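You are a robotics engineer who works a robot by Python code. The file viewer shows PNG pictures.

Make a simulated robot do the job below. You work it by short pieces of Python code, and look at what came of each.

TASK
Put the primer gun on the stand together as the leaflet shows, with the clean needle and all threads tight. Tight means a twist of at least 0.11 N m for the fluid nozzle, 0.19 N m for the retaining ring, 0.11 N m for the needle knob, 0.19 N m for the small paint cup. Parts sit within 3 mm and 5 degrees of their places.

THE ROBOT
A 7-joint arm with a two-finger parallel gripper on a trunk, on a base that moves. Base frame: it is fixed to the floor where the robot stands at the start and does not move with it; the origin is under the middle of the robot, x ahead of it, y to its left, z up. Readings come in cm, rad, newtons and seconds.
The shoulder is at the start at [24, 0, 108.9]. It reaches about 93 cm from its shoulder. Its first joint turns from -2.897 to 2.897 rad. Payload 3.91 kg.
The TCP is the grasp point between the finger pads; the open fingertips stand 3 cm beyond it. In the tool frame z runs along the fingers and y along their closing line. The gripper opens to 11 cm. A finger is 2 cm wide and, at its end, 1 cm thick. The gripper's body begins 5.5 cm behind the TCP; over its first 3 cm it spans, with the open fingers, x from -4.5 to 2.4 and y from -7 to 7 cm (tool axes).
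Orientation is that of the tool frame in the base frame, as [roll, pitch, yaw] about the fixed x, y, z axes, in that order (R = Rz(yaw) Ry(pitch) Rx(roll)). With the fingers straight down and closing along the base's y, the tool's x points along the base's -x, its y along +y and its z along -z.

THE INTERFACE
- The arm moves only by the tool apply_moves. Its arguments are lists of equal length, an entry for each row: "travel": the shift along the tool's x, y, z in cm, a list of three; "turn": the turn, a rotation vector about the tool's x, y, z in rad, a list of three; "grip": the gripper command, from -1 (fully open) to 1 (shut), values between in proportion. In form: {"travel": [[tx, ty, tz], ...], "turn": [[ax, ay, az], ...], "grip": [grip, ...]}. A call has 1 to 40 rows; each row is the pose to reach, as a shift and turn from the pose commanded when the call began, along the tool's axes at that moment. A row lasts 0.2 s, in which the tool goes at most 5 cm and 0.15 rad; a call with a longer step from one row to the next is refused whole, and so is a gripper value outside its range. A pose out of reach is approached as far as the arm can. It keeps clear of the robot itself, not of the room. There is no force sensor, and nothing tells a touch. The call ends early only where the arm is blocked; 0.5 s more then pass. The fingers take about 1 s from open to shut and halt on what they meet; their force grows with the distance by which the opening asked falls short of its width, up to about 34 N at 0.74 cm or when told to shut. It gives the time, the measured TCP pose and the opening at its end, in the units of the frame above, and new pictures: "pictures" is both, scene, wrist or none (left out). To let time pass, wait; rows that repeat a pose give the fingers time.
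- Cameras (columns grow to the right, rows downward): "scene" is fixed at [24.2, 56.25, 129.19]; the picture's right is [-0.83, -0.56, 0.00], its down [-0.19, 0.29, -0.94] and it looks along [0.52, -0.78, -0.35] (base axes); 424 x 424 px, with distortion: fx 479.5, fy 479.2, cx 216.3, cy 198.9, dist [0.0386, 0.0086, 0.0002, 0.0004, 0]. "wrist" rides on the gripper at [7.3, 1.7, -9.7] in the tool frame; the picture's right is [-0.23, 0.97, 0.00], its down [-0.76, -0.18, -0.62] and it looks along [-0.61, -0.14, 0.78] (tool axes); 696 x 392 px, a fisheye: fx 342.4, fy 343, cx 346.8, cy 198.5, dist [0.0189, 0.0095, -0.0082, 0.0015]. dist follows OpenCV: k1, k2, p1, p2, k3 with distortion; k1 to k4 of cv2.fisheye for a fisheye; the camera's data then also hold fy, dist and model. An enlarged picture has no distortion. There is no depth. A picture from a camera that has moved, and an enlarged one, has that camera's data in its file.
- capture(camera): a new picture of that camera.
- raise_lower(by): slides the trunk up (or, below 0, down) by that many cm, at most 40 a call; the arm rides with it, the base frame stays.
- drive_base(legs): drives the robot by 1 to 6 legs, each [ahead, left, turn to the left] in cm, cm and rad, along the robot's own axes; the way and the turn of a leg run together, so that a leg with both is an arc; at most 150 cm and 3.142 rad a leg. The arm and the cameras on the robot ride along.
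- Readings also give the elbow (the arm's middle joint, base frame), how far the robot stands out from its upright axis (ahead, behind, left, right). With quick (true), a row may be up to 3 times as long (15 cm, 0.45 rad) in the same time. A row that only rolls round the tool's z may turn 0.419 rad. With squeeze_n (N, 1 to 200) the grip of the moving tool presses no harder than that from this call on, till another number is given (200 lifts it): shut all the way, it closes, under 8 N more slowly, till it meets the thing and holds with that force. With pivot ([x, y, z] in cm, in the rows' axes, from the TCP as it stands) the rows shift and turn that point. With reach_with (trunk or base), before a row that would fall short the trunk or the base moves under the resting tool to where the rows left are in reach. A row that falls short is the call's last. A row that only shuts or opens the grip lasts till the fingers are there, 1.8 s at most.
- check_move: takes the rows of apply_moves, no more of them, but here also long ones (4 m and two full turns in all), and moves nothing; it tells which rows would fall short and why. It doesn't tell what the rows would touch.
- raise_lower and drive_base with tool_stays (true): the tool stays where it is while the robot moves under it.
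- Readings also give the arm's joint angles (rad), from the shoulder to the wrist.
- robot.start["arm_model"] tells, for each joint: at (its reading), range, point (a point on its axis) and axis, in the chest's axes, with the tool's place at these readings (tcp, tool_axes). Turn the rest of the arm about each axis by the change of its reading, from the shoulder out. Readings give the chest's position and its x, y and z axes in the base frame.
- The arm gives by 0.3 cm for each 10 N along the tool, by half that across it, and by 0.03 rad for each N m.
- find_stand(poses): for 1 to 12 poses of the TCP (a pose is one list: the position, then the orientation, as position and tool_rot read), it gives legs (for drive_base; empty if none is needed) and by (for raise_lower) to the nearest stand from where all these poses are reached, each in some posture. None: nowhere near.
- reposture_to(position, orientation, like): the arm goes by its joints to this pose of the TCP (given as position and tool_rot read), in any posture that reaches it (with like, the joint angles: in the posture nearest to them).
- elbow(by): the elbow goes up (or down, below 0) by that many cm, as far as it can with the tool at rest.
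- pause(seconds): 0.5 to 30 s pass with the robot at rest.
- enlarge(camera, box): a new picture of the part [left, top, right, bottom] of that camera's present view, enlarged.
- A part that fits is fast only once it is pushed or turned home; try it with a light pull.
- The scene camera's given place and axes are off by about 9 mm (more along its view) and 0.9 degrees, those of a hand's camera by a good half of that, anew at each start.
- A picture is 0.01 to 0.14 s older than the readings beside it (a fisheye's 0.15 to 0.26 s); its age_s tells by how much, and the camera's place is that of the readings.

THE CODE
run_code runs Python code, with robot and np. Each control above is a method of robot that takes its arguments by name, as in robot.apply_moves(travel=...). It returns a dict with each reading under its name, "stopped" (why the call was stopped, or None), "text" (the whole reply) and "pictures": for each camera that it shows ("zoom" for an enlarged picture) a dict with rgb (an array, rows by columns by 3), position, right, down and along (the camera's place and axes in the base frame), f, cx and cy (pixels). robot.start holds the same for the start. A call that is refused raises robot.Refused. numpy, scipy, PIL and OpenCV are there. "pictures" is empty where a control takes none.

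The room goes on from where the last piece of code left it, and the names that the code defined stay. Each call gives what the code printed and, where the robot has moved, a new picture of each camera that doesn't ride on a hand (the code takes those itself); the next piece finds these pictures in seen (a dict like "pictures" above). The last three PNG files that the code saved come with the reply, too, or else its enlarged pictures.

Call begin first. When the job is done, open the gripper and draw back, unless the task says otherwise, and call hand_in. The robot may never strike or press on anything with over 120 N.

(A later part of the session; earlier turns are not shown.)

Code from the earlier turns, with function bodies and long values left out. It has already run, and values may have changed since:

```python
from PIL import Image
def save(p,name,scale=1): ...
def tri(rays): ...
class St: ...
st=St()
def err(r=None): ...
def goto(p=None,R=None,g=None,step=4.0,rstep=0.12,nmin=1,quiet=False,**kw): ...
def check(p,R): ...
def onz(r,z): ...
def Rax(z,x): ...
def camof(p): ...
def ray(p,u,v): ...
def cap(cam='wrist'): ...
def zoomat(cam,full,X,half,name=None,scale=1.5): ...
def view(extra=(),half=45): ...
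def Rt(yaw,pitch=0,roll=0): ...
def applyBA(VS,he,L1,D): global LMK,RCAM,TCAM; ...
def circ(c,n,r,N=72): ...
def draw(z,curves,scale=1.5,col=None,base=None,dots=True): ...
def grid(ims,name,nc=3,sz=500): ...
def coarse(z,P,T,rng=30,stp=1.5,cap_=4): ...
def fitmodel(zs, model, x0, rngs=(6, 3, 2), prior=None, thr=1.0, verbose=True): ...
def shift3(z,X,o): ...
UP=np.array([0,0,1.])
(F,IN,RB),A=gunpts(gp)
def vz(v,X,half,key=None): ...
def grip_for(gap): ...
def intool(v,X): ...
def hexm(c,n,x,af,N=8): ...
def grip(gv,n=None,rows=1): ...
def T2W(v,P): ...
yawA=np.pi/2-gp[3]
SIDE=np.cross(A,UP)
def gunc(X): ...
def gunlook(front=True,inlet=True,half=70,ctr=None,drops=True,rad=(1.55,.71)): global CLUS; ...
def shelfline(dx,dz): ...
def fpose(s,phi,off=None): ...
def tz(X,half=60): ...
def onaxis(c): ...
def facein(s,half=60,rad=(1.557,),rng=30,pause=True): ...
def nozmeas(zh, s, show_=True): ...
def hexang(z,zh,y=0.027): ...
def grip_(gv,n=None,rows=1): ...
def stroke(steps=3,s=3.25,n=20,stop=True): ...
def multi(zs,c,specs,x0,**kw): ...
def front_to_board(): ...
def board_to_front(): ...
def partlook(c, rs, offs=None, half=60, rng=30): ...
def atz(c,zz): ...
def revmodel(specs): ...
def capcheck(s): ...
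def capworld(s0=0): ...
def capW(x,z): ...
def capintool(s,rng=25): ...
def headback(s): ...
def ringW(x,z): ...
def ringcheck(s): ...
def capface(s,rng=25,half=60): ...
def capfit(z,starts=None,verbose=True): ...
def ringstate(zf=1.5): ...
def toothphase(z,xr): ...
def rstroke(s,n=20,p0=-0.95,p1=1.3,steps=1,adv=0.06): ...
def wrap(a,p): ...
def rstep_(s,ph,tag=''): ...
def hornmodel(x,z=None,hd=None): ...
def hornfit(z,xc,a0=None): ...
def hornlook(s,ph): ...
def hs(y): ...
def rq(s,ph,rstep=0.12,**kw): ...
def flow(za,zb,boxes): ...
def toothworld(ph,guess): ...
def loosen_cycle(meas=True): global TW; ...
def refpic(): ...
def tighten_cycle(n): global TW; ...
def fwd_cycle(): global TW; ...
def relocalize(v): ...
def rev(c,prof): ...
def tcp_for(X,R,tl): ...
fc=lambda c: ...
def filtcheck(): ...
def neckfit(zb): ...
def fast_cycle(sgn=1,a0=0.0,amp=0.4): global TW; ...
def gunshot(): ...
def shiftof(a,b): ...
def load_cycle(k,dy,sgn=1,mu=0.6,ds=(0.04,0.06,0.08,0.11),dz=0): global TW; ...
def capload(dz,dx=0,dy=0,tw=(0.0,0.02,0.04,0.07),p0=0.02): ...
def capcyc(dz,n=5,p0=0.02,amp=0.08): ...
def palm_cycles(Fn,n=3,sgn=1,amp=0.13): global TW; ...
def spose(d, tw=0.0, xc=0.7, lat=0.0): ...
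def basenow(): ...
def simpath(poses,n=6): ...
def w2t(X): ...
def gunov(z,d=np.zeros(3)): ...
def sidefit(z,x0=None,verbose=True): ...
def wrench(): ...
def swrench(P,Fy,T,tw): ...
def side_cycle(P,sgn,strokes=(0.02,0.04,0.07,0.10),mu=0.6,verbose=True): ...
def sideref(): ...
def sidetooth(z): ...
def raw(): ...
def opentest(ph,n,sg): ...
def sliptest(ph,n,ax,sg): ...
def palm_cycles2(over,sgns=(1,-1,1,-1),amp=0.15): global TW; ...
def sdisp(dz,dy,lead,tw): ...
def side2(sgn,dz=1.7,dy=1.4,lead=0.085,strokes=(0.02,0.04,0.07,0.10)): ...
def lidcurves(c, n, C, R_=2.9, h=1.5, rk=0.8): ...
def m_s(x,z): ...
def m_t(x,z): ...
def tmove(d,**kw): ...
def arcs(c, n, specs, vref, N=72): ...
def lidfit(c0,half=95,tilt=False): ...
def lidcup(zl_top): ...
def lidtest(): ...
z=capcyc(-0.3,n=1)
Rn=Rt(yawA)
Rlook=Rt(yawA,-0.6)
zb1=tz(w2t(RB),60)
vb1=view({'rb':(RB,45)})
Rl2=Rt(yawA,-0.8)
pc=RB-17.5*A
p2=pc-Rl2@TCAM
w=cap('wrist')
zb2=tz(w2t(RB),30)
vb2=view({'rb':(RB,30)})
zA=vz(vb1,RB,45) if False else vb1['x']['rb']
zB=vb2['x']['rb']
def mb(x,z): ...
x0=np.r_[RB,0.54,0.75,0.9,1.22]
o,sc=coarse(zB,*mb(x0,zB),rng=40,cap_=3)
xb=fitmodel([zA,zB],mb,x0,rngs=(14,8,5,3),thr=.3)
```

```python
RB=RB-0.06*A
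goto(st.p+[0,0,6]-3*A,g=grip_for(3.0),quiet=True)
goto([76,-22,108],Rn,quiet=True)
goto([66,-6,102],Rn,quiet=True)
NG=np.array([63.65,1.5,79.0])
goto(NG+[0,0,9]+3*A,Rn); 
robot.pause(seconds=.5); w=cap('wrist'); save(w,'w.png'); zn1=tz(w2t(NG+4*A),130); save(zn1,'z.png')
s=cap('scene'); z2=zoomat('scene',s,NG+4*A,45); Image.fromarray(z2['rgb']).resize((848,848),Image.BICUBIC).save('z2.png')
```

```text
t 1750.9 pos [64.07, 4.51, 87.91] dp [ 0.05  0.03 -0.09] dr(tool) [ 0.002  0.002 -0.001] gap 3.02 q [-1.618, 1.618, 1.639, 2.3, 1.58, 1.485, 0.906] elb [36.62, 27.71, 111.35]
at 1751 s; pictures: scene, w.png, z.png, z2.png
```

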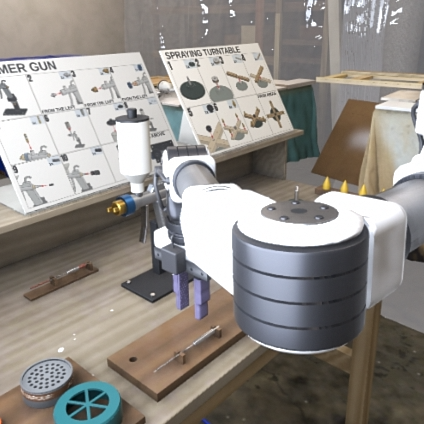

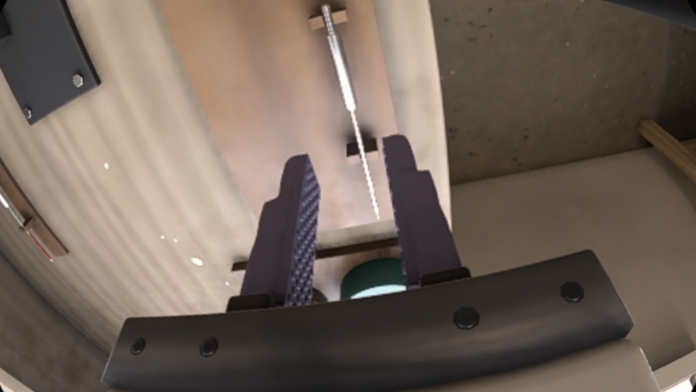

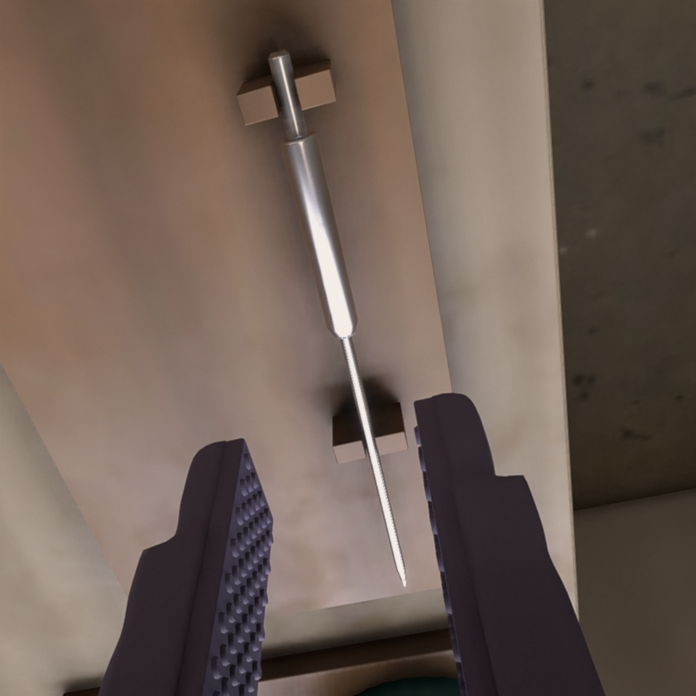

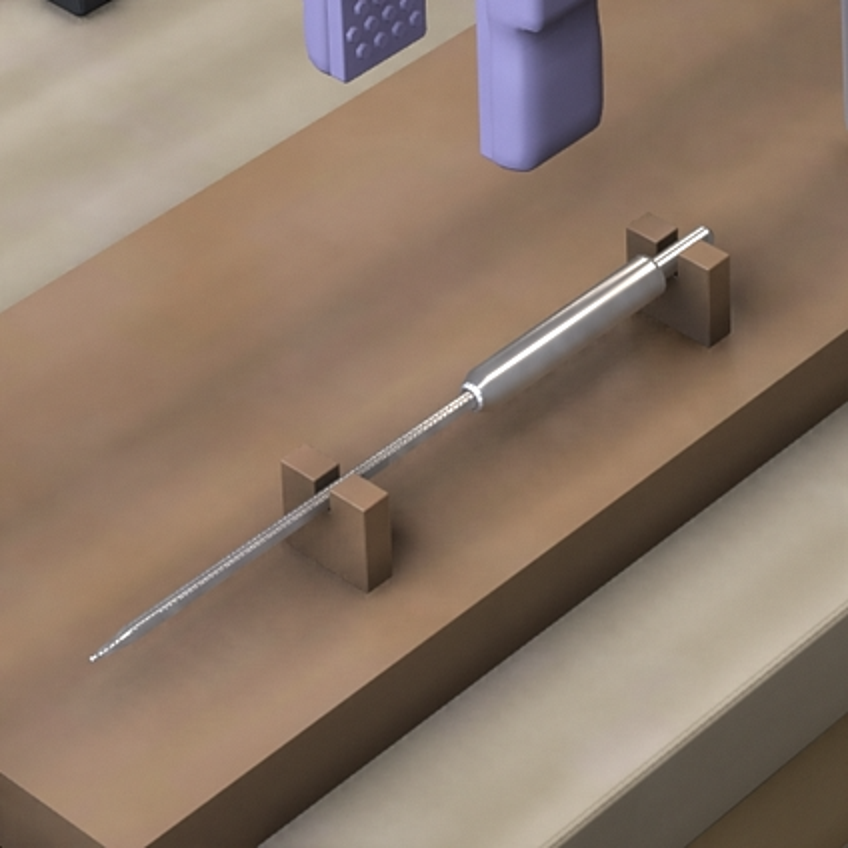

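```python
vn1=view(); relocalize(vn1)
zw=dict(zn1); zw['Ctrue']=vn1['p']+vn1['R']@TCAM; zw['Rtrue']=vn1['R']@RCAM
def tri2(obs):
    A_=np.zeros((3,3)); b_=np.zeros(3); RS_=[]
    for z,u,v in obs:
        C,Rc=camof(z) if False else (None,None)
    return None
def rayz(z,u,v):
    r=ray(z,u,v); return r
print(rayz(zw,278,53),rayz(z2,355,116))
```

```text
loc n 5 0 cost 5.2 p [64.137  4.442 88.055] true-cmd [ 0.113 -0.035  0.055] [-1.7 -2.3  1.4] sd [0.026 0.026 0.03 ]
(array([61.512, -2.966, 97.507]), array([ 0.089,  0.074, -0.993])) (array([ 24.102,  55.069, 128.355]), array([ 0.461, -0.67 , -0.582]))
at 1751 s; pictures: 3019_zoom.png, 3020_zoom.png, 3021_zoom.png
```

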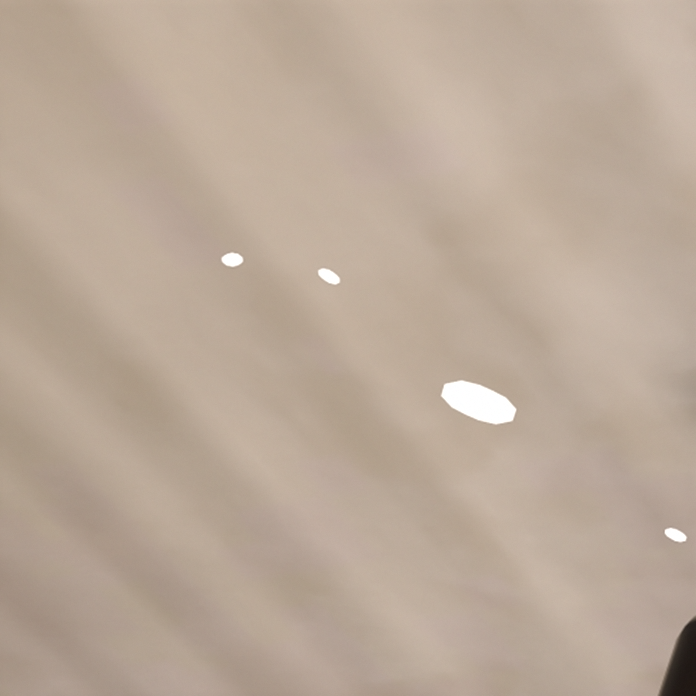

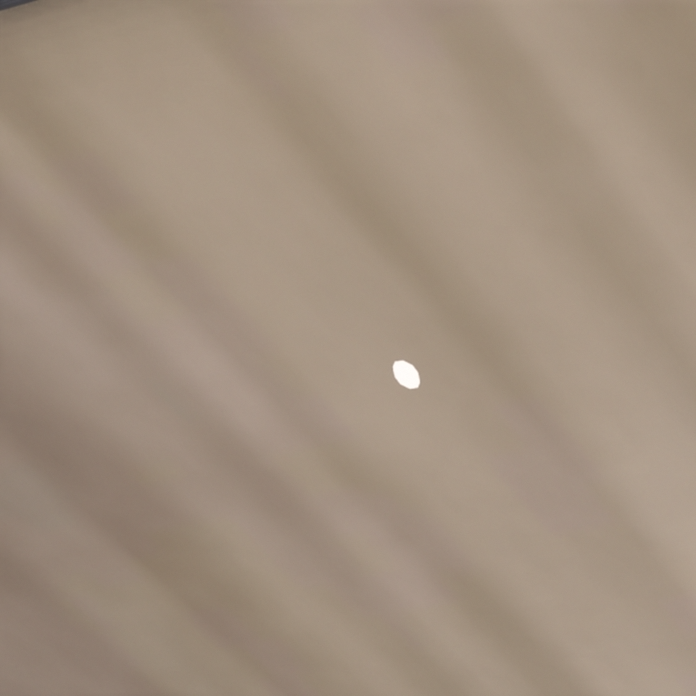

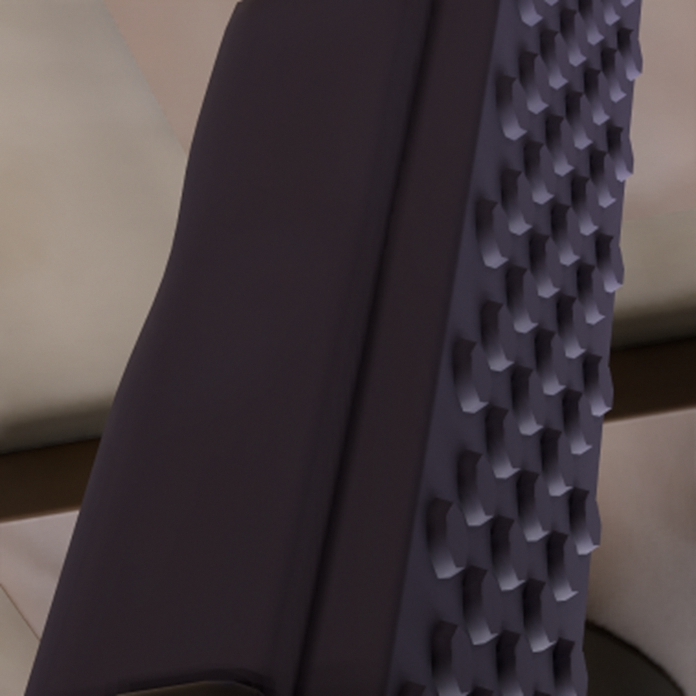

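```python
pts_={'tail':((278,53),(355.5,116.5)),'thickR':((300,139),(326,134)),'thickF':((346,337),(235,198.5)),'tip':((405,586),(45.5,329.5))}
NP={}
for k,(a_,b_) in pts_.items():
    X,r_=tri([ray(zw,*a_),ray(z2,*b_)]); NP[k]=X; print(k,X.round(3),np.round(r_,3))
nd=NP['tip']-NP['tail']; print(np.linalg.norm(nd),nd/np.linalg.norm(nd)); nd/=np.linalg.norm(nd)
for k in NP: print(k,round((NP[k]-NP['tail'])@nd,2),np.round(NP[k]-NP['tail']-((NP[k]-NP['tail'])@nd)*nd,2))
for a_,b_ in (((287,160),(317,156)),((273,100),(296,97))):
    print('width',np.linalg.norm(onz(zw,*a_,79.0)-onz(zw,*b_,79.0)))
grid([zn1['rgb'][20:200,200:380],zn1['rgb'][270:450,270:450]],'m.png',2,696)
```

```text
tail [63.123 -1.609 79.118] [0.035 0.035]
thickR [63.293 -0.015 79.261] [0.021 0.021]
thickF [63.909  4.543 79.144] [0.013 0.013]
tip [65.012 13.009 79.083] [0.008 0.008]
14.73934394904693 [ 0.128  0.992 -0.002]
tail 0.0 [0. 0. 0.]
thickR 1.6 [-0.03  0.    0.15]
thickF 6.2 [-0.01  0.    0.04]
tip 14.74 [0. 0. 0.]
Traceback (most recent call last):
  File "code168", line 8, in <module>
    print('width',np.linalg.norm(onz(zw,*a_,79.0)-onz(zw,*b_,79.0)))
                                 ~~~^^^^^^^^^^^^^
TypeError: onz() takes 2 positional arguments but 4 were given
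at 1751 s; pictures: none, as the robot has not moved
```

```python
GN=NP['tail']+2.9*nd; GN[2]=79.11
Rg=Rax([0,0,-1],-nd)
corr=-(vn1['p']-vn1['cp'])*0.5
goto(GN+[0,0,2.35+2.5]+corr,Rg,g=grip_for(2.4),step=1.5,quiet=True)
def needleT(x0,half=100,tilt=True,free_z=False,span=(-6.0,3.0)):
    # x: axis point at tool x=0 (y,z), tail's tool x, yaw, pitch
    robot.pause(seconds=.5); z=tz([0.5,0,x0[1]],half)
    def m(x,z):
        d=np.array([-1,x[3],x[4]]); d/=np.linalg.norm(d); t0=np.array([0,x[0],x[1]])+d*(x[2]/d[0]); Ps=[];Ts=[]
        for a_,b_,r_ in ((0.15,1.4,0.2),(1.75,5.6,0.36)):
            for t in np.arange(a_,b_,0.1):
                c=t0+t*d; n=np.cross(d,c-TCAM); n/=np.linalg.norm(n)
                for sg in (1,-1): Ps.append(c+sg*r_*n); Ts.append(d)
        P,T=arcs(t0,d,[(0,0.15,-1,-.3),(1.55,0.33,0.2,1)],TCAM-t0,N=36)
        return np.vstack([Ps,P]),np.vstack([Ts,T])
    o,sc=coarse(z,*m(x0,z),rng=25,cap_=3); x=np.array(x0,float); c0=np.array([x[2],x[0],x[1]]); c1=shift3(z,c0,o); 
    c1=TCAM+(c1-TCAM)*(x[1]-TCAM[2])/(c1[2]-TCAM[2]); x[0],x[2]=c1[1],c1[0]
    x=fitmodel([z],m,x,rngs=(8,5,3),thr=.3,prior=lambda x:[(x[1]-x0[1])*(3 if free_z else 300),(x[4]-x0[4])*3000])
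    z['ov']=draw(z,[m(x,z)[0]],1); return x,z
xn,z=needleT([0,4.85,2.9,0,0]); Image.fromarray(z['ov']).save('z.png')
s=cap('scene'); z2=zoomat('scene',s,GN+[0,0,1],30); save(z2,'z2.png')
```

```text
Traceback (most recent call last):
  File "code169", line 20, in <module>
    xn,z=needleT([0,4.85,2.9,0,0]); Image.fromarray(z['ov']).save('z.png')
         ~~~~~~~^^^^^^^^^^^^^^^^^^
  File "code169", line 16, in needleT
    o,sc=coarse(z,*m(x0,z),rng=25,cap_=3); x=np.array(x0,float); c0=np.array([x[2],x[0],x[1]]); c1=shift3(z,c0,o);
                   ~^^^^^^
  File "code169", line 9, in m
    d=np.array([-1,x[3],x[4]]); d/=np.linalg.norm(d); t0=np.array([0,x[0],x[1]])+d*(x[2]/d[0]); Ps=[];Ts=[]
                                ^^^^^^^^^^^^^^^^^^^^
numpy._core._exceptions._UFuncOutputCastingError: Cannot cast ufunc 'divide' output from dtype('float64') to dtype('int64') with casting rule 'same_kind'
at 1753 s; pictures: scene, 3024_zoom.png
```

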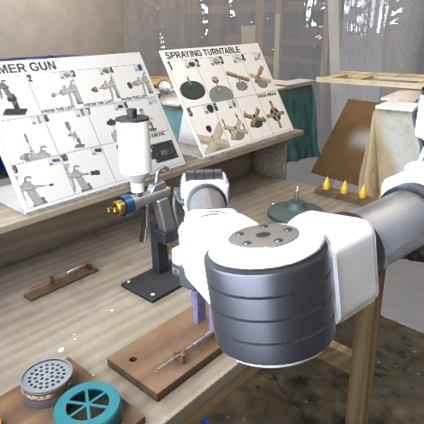

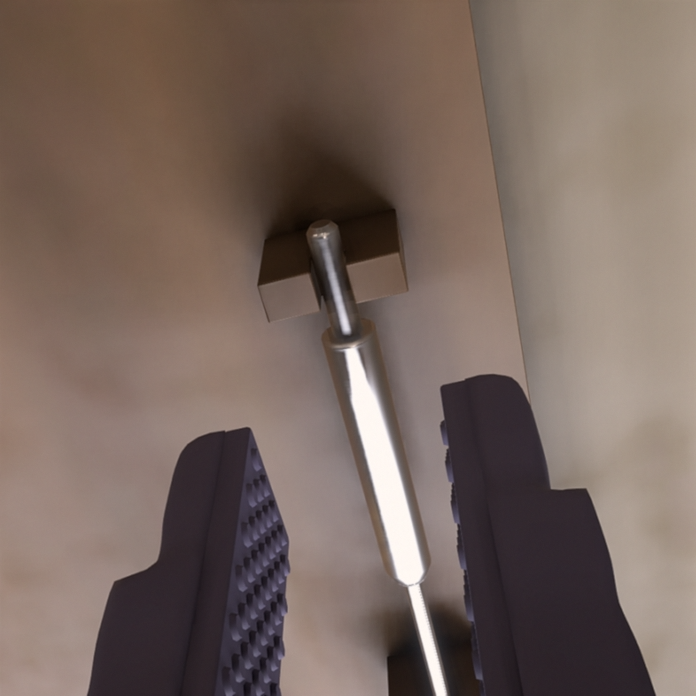

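```python
xn,z=needleT(np.array([0,4.85,2.9,0,0.])); za=z
tmove([xn[2]-2.9,xn[0]-0.025,2.5],step=.6)
xn,z=needleT(np.array([0,2.35,2.9,0,0.]))
s=cap('scene'); z2=zoomat('scene',s,GN+[0,0,1],30)
grid([za['ov'],z['ov']],'m.png',2,696); save(z2,'z2.png'); print(st.last['position'],err()[1].round(3))
```

```text
fit [ 0.089  4.85   2.649 -0.008  0.   ] n 91 inl 0.78 med 0.44
fit [-0.016  2.35   2.82  -0.007  0.   ] n 89 inl 0.76 med 0.53
[63.47, 1.32, 81.15] [ 0.002  0.002 -0.004]
at 1756 s; pictures: scene, m.png, z2.png
```

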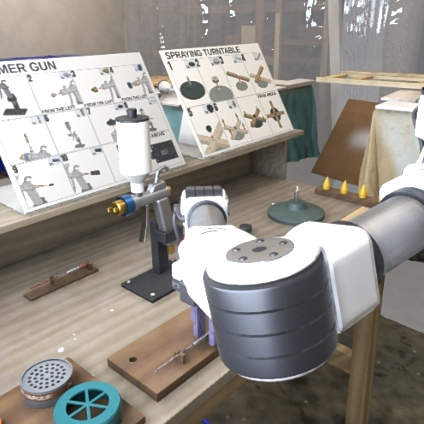

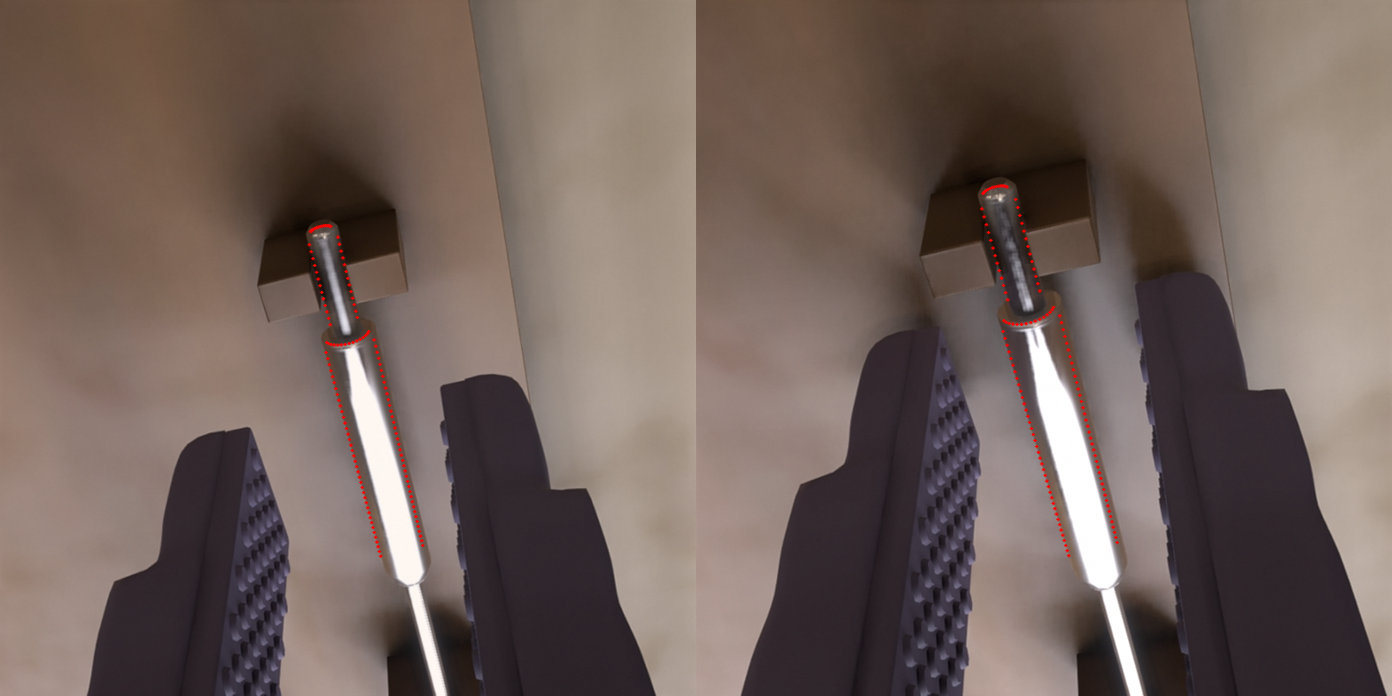

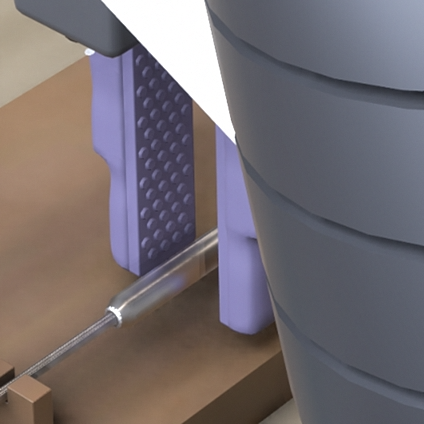

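```python
tmove([-0.05,-0.02,-0.18],step=.3); print(st.last['position'])
grip(1,15)
goto(st.p+[0,0,1.2],step=.4,quiet=True); print(err()[0].round(2))
goto(st.p+[0,0,3],step=1,quiet=True)
xn,z=needleT(np.array([0.025,2.3,2.85,0,0.]),half=110)
w=cap('wrist'); save(w,'w.png'); Image.fromarray(z['ov']).save('z.png')
s=cap('scene'); z2=zoomat('scene',s,GN+[0,0,4]+4*A,45); save(z2,'z2.png')
```

```text
[63.54, 1.37, 81.65]
grip t 1757.9 pos [63.53, 1.37, 81.65] dp [ 0.1  -0.22  0.04] dr(tool) [ 0.002  0.002 -0.004] gap 0.68 q [-1.548, 1.55, 1.796, 2.323, 1.74, 1.421, 0.796] elb [38.59, 27.08, 107.78] 
[ 0.12 -0.14 -0.09]
fit [ 0.036  2.3    2.895 -0.004  0.   ] n 124 inl 0.52 med 0.94
at 1761 s; pictures: scene, w.png, z.png, z2.png
```

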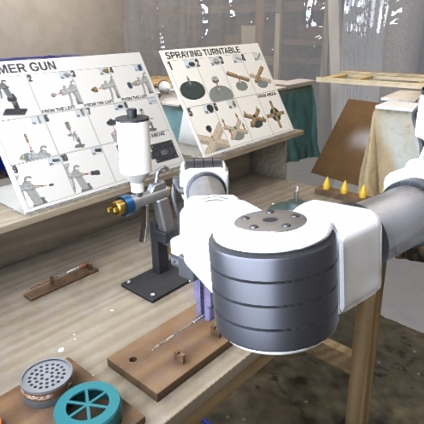

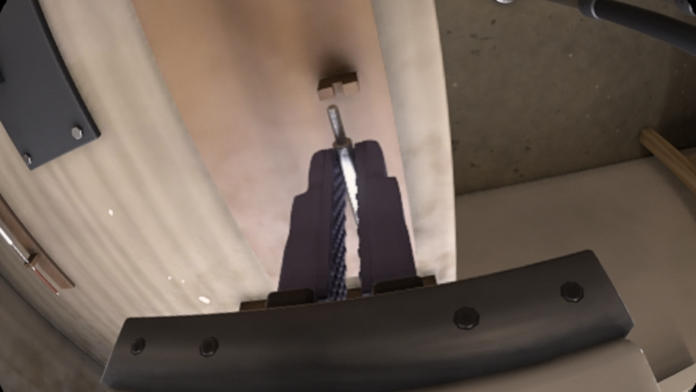

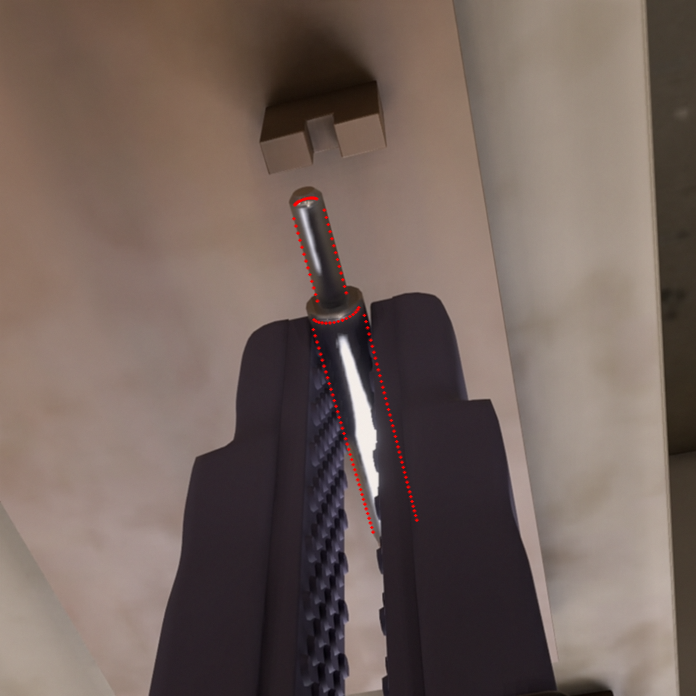

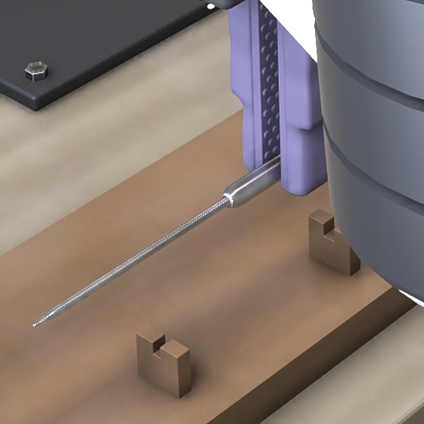

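```python
TIPt=np.array([-11.84,0.025,2.4])
Rn=Rax([0,0,-1],-A)
def npose(s,off=(0,0,0),R=None):
    R=Rn if R is None else R
    return RB+s*A-R@TIPt+np.array(off),R
goto([64,0,99],Rn,quiet=True)
goto([66,-28,99],Rn,quiet=True)
goto(npose(-4)[0]+[-4,0,0.5],quiet=True)
goto(*npose(-2.5),step=1.5)
robot.pause(seconds=.6)
vn2=view(); relocalize(vn2)
w=cap('wrist'); save(w,'w.png')
s=cap('scene'); z2=zoomat('scene',s,RB-4*A,40); 
tipW=vn2['p']+vn2['R']@TIPt; print('tip',tipW.round(3),gunc(tipW))
im=draw(z2,[circ(RB,A,.745,36),np.array([vn2['p']+vn2['R']@(TIPt+[t,0,0]) for t in np.arange(0,10,.5)])],2); Image.fromarray(im).save('z2.png')
```

```text
t 1766.1 pos [82.04, -28.94, 98.26] dp [ 0.09 -0.29 -0.15] dr(tool) [-0.001 -0.003 -0.002] gap 0.68 q [-0.518, 1.801, 1.59, 1.562, 1.339, 1.555, 0.548] elb [64.19, 2.76, 118.21] 
loc n 1 0 cost 4.3 p [ 82.02  -28.826  98.258] true-cmd [ 0.074 -0.176 -0.149] [4.1 0.  0.5] sd [0.03  0.044 0.061]
tip [ 83.465 -17.065  95.906] [  0.088 -13.879  -0.101]
at 1767 s; pictures: scene, w.png, z2.png
```

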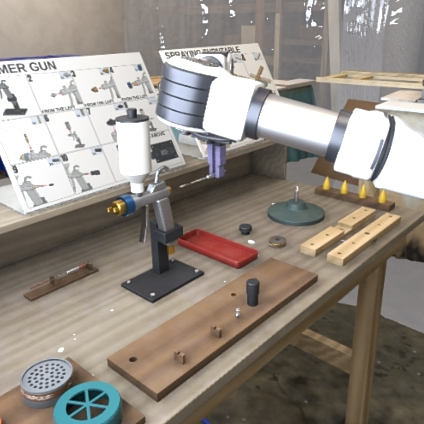

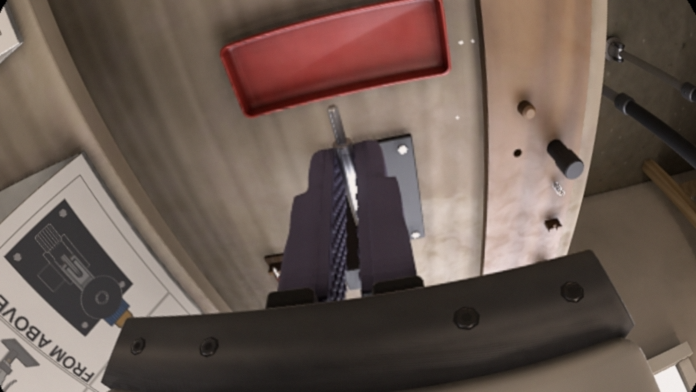

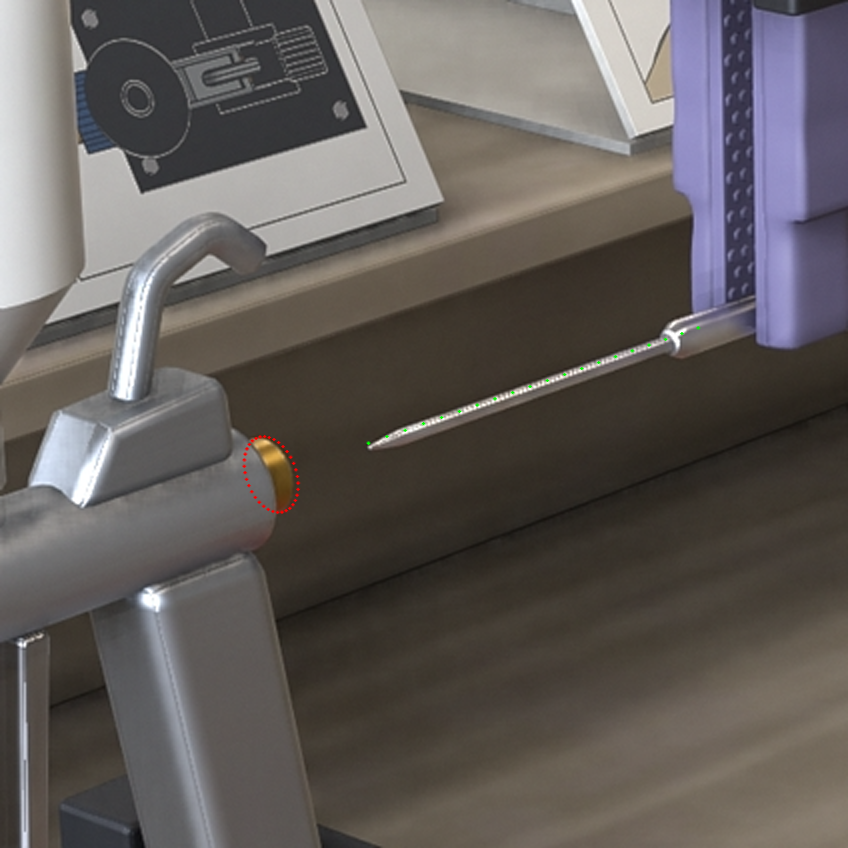

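```python
TIPt=np.array([-11.84,0.025,2.46])
NO=np.array([0,0,0.1])-0.07*SIDE
def nlook(half=35):
    robot.pause(seconds=.6); v=view(); relocalize(v)
    s=cap('scene'); z=zoomat('scene',s,RB-1.5*A,half)
    tipW=v['p']+v['R']@TIPt; a=-v['R'][:,0]; sb=((RB-tipW)@A); atb=tipW+a*sb/(a@A)
    print('tip',gunc(tipW),'needle at bush',gunc(atb),'dir side/up %.4f %.4f'%(a@SIDE,a[2]),'err',(err()[0]@st.R).round(2),(err()[1]*1000).round())
    im=draw(z,[circ(RB,A,.745,36),np.array([v['p']+v['R']@(TIPt+[t,0,0]) for t in np.arange(0,14.8,.5)]),np.array([RB-t*A for t in np.arange(0,6,.5)])],2); Image.fromarray(im).save('z2.png')
    zt_=tz([0.5,0,2.3],110); save(zt_,'z.png')
    return gunc(tipW),gunc(atb)
goto(*npose(-0.4,NO),step=.6,quiet=True); a,b=nlook()
```

```text
loc n 1 0 cost 4.3 p [ 82.384 -26.727  98.441] true-cmd [ 0.246 -0.169 -0.125] [1.7 0.6 0.8] sd [0.031 0.038 0.055]
tip [  0.184 -11.757  -0.006] needle at bush [  0.184 -11.224  -0.005] dir side/up -0.0008 0.0016 err [ 0.19 -0.27  0.1 ] [-1.  1. -1.]
at 1769 s; pictures: scene, z2.png, z.png
```

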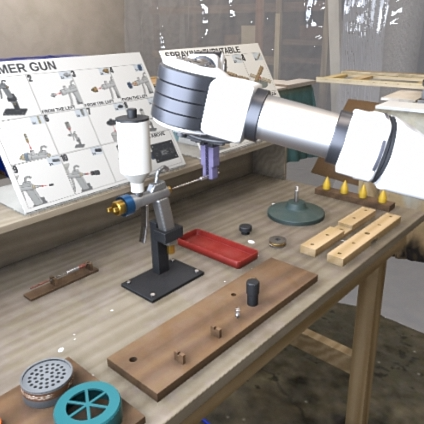

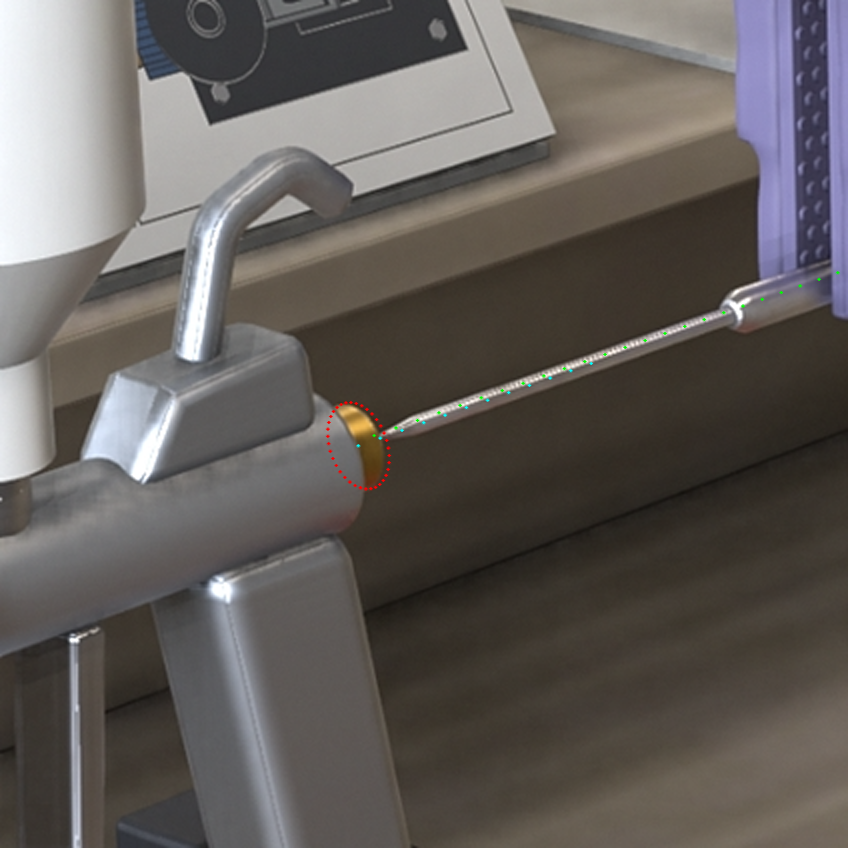

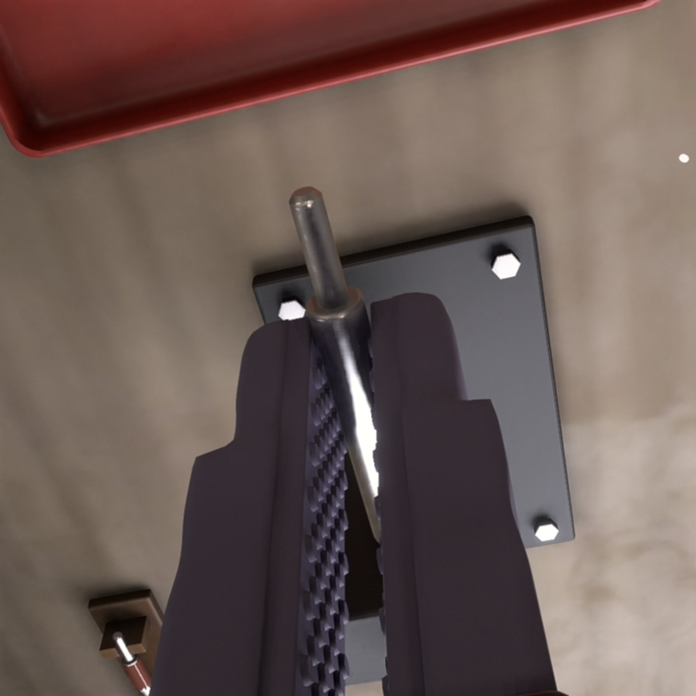

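```python
NO=NO-0.13*SIDE
for s_ in (0.6,1.6,3.5,5.5,7.8):
    goto(*npose(s_,NO),step=.5,quiet=True); print(s_,(err()[0]@st.R).round(2),(err()[1]*1000).round())
    if (err()[0]@st.R)[0]>0.6: break
a,b=nlook(); print(st.last['elbow'])
```

```text
0.6 [ 0.31 -0.19  0.18] [-1. -1. -1.]
1.6 [ 0.15 -0.23  0.27] [-1.  1. -1.]
3.5 [ 0.05 -0.13  0.16] [ 1. -2.  1.]
5.5 [ 0.21 -0.05  0.15] [ 2.  1. -2.]
7.8 [ 0.12 -0.19  0.1 ] [ 2.  1. -2.]
loc n 1 0 cost 3.2 p [ 83.177 -18.586  98.43 ] true-cmd [ 0.146 -0.18  -0.137] [0.7 0.6 1.6] sd [0.032 0.031 0.059]
tip [-0.053 -3.583 -0.03 ] needle at bush [ -0.041 -11.224  -0.034] dir side/up -0.0016 0.0006 err [ 0.12 -0.19  0.1 ] [ 2.  1. -2.]
[60.67, 9.68, 118.65]
at 1775 s; pictures: scene, z2.png, z.png
```

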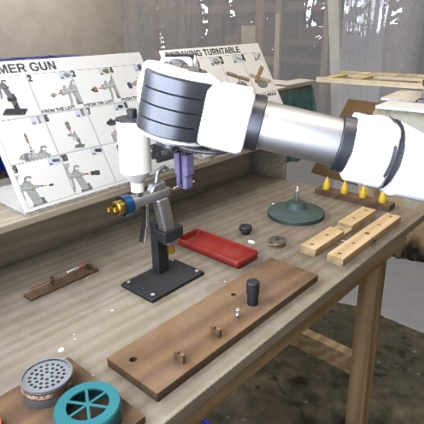

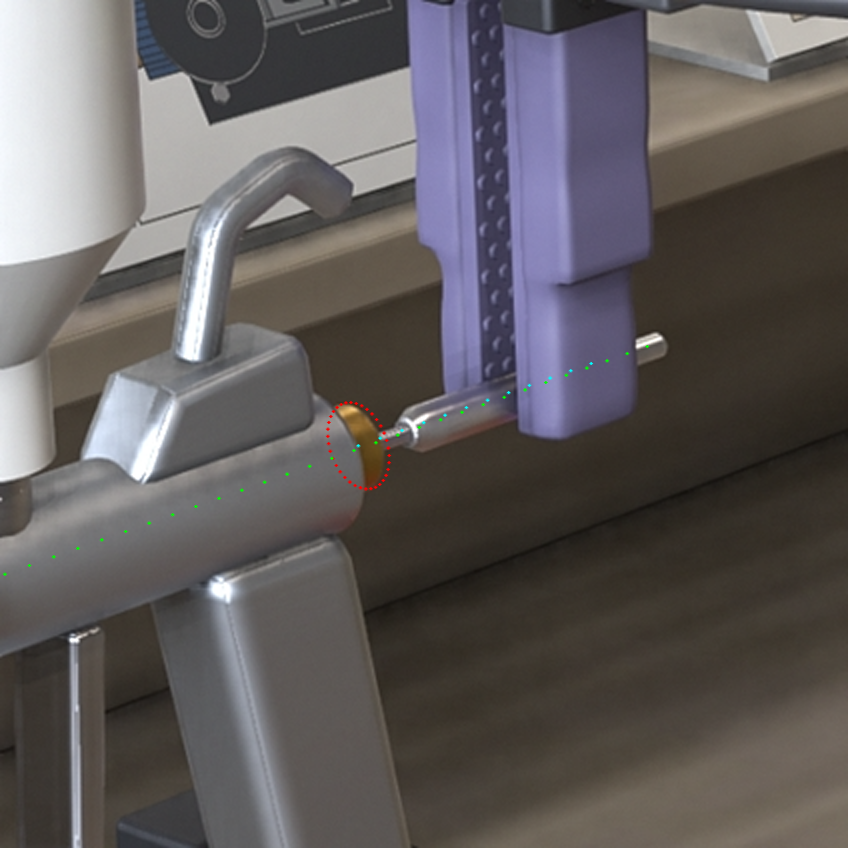

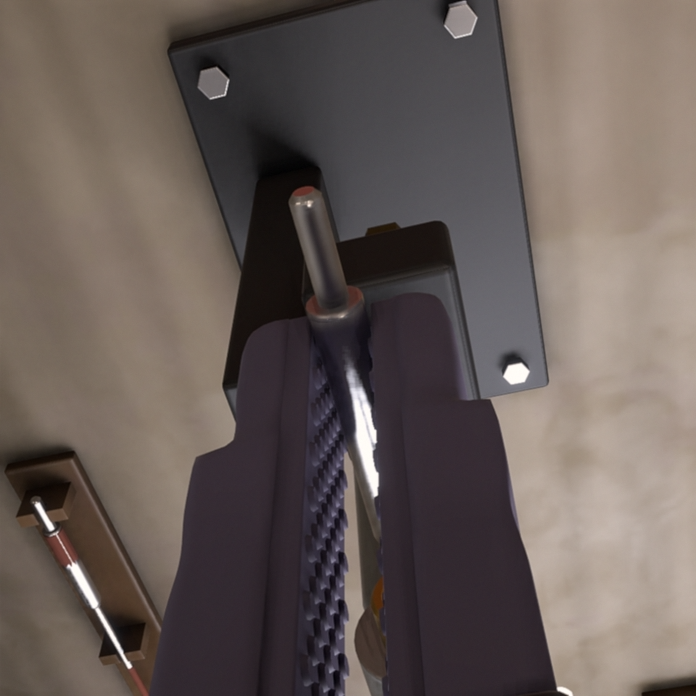

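```python
for s_ in (8.6,9.3,10.15):
    goto(*npose(s_,NO),step=.3,quiet=True); print(s_,(err()[0]@st.R).round(2),(err()[1]*1000).round())
    if (err()[0]@st.R)[0]>0.6: break
a,b=nlook(); print(st.last['elbow'])
```

```text
8.6 [ 0.16 -0.02  0.16] [ 2. -1. -2.]
9.3 [ 0.23 -0.11  0.13] [ 2.  1. -2.]
10.15 [ 0.24 -0.17  0.13] [ 2. -1. -2.]
loc n 1 0 cost 1.1 p [ 83.469 -16.294  98.482] true-cmd [ 0.145 -0.22  -0.085] [ 1.8 -1.1  1.3] sd [0.038 0.053 0.048]
tip [-0.041 -1.27   0.038] needle at bush [ -0.028 -11.224   0.019] dir side/up -0.0013 0.0019 err [ 0.24 -0.17  0.13] [ 2. -1. -2.]
[59.87, 11.3, 118.57]
at 1778 s; pictures: scene, z2.png, z.png
```

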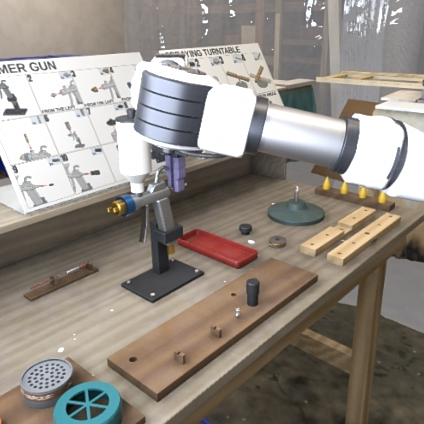

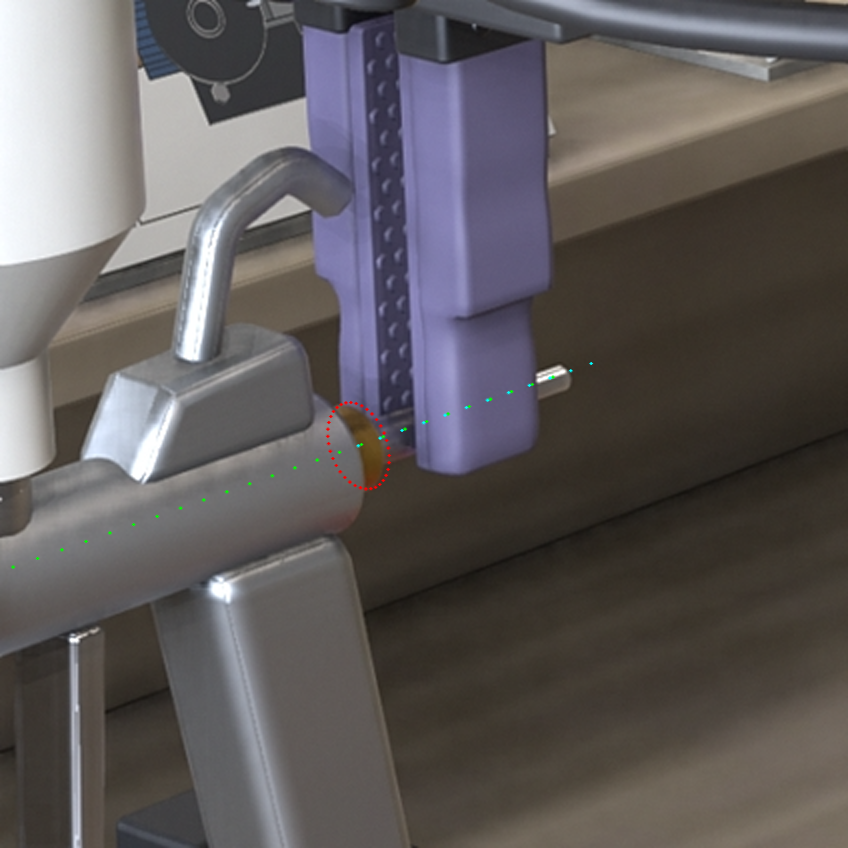

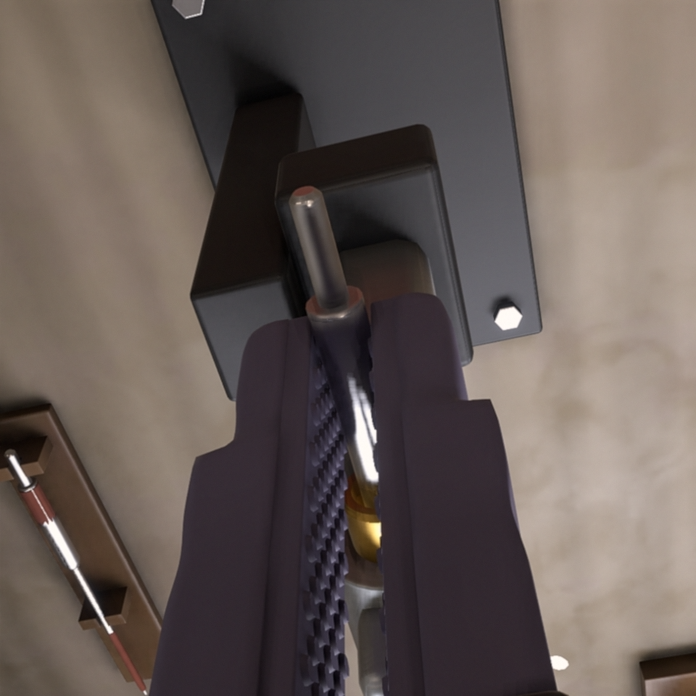

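```python
grip_(grip_for(1.8))
p_n=st.p.copy()
goto(p_n-1.8*A,step=.5,quiet=True)
robot.pause(seconds=.6)
s=cap('scene'); z=zoomat('scene',s,RB-2*A,25); Image.fromarray(draw(z,[circ(RB,A,.745,36),np.array([RB-t*A for t in np.arange(0,6,.5)])],2)).save('z2.png')
zt_=tz([-0.5,0,2.3],90); save(zt_,'z.png')
```

```text
at 1781 s; pictures: scene, z2.png, z.png
```

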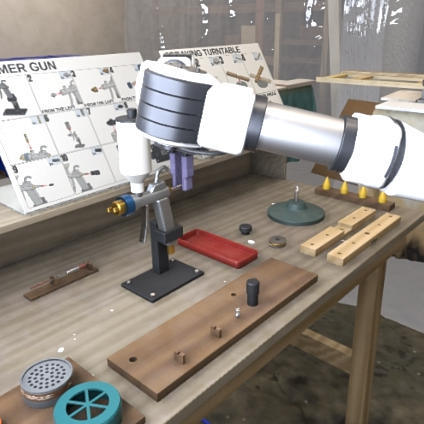

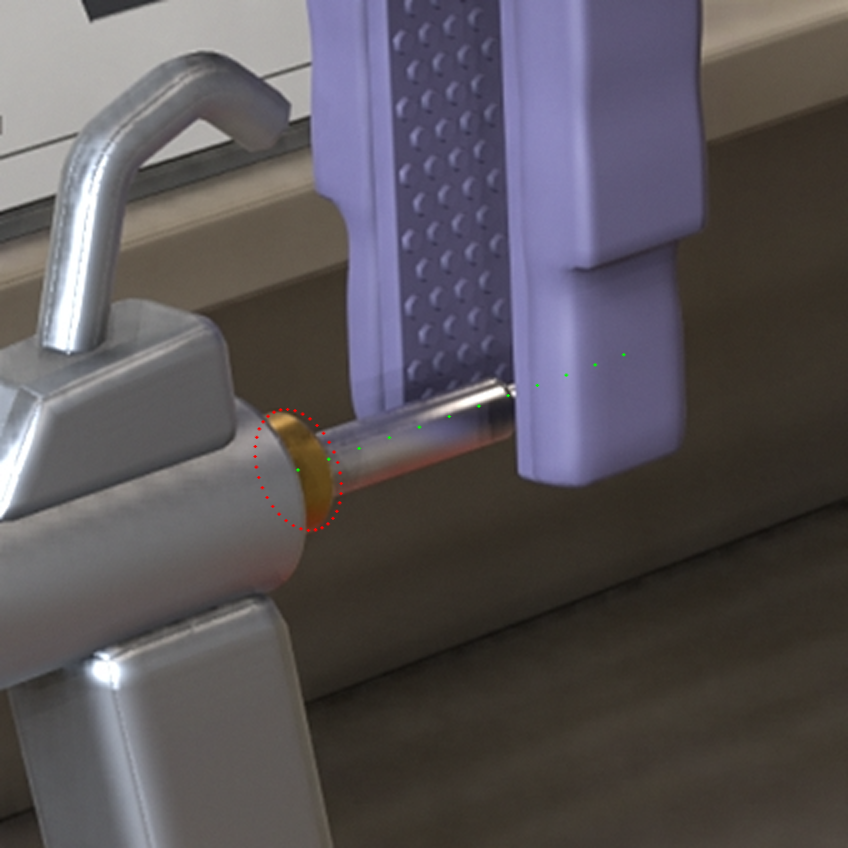

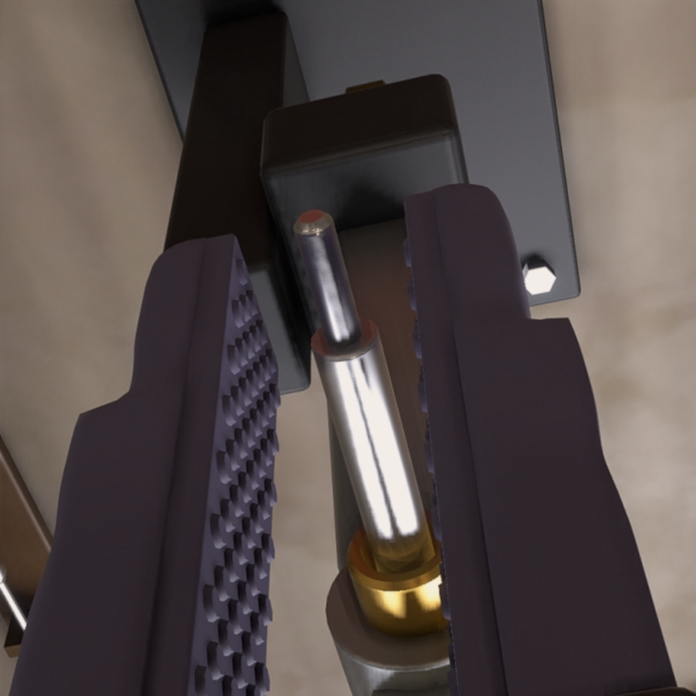

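```python
grip_(1,8); print(st.last['finger_gap'])
zs_=[tz([0,0,2.3],70)]
for d in (0.6,1.2,1.9):
    goto(p_n-1.8*A+d*A+[0,0,0.08],step=.2,quiet=True); robot.pause(seconds=.5); print(d,(err()[0]@st.R).round(2),(err()[1]*1000).round(),st.last['finger_gap'])
    zs_.append(tz([0,0,2.3],70))
grid([z['rgb'] for z in zs_],'m.png',4,450)
s=cap('scene'); z=zoomat('scene',s,RB-2*A,25); Image.fromarray(draw(z,[circ(RB,A,.745,36),np.array([RB-t*A for t in np.arange(0,6,.5)])],2)).save('z2.png')
```

```text
0.68
0.6 [ 0.1  -0.26  0.27] [ 2. -1. -2.] 0.68
1.2 [ 0.36 -0.23  0.04] [-2. -1.  1.] 0.68
1.9 [ 0.28 -0.23  0.21] [-1. -1. -1.] 0.68
at 1787 s; pictures: scene, m.png, z2.png
```

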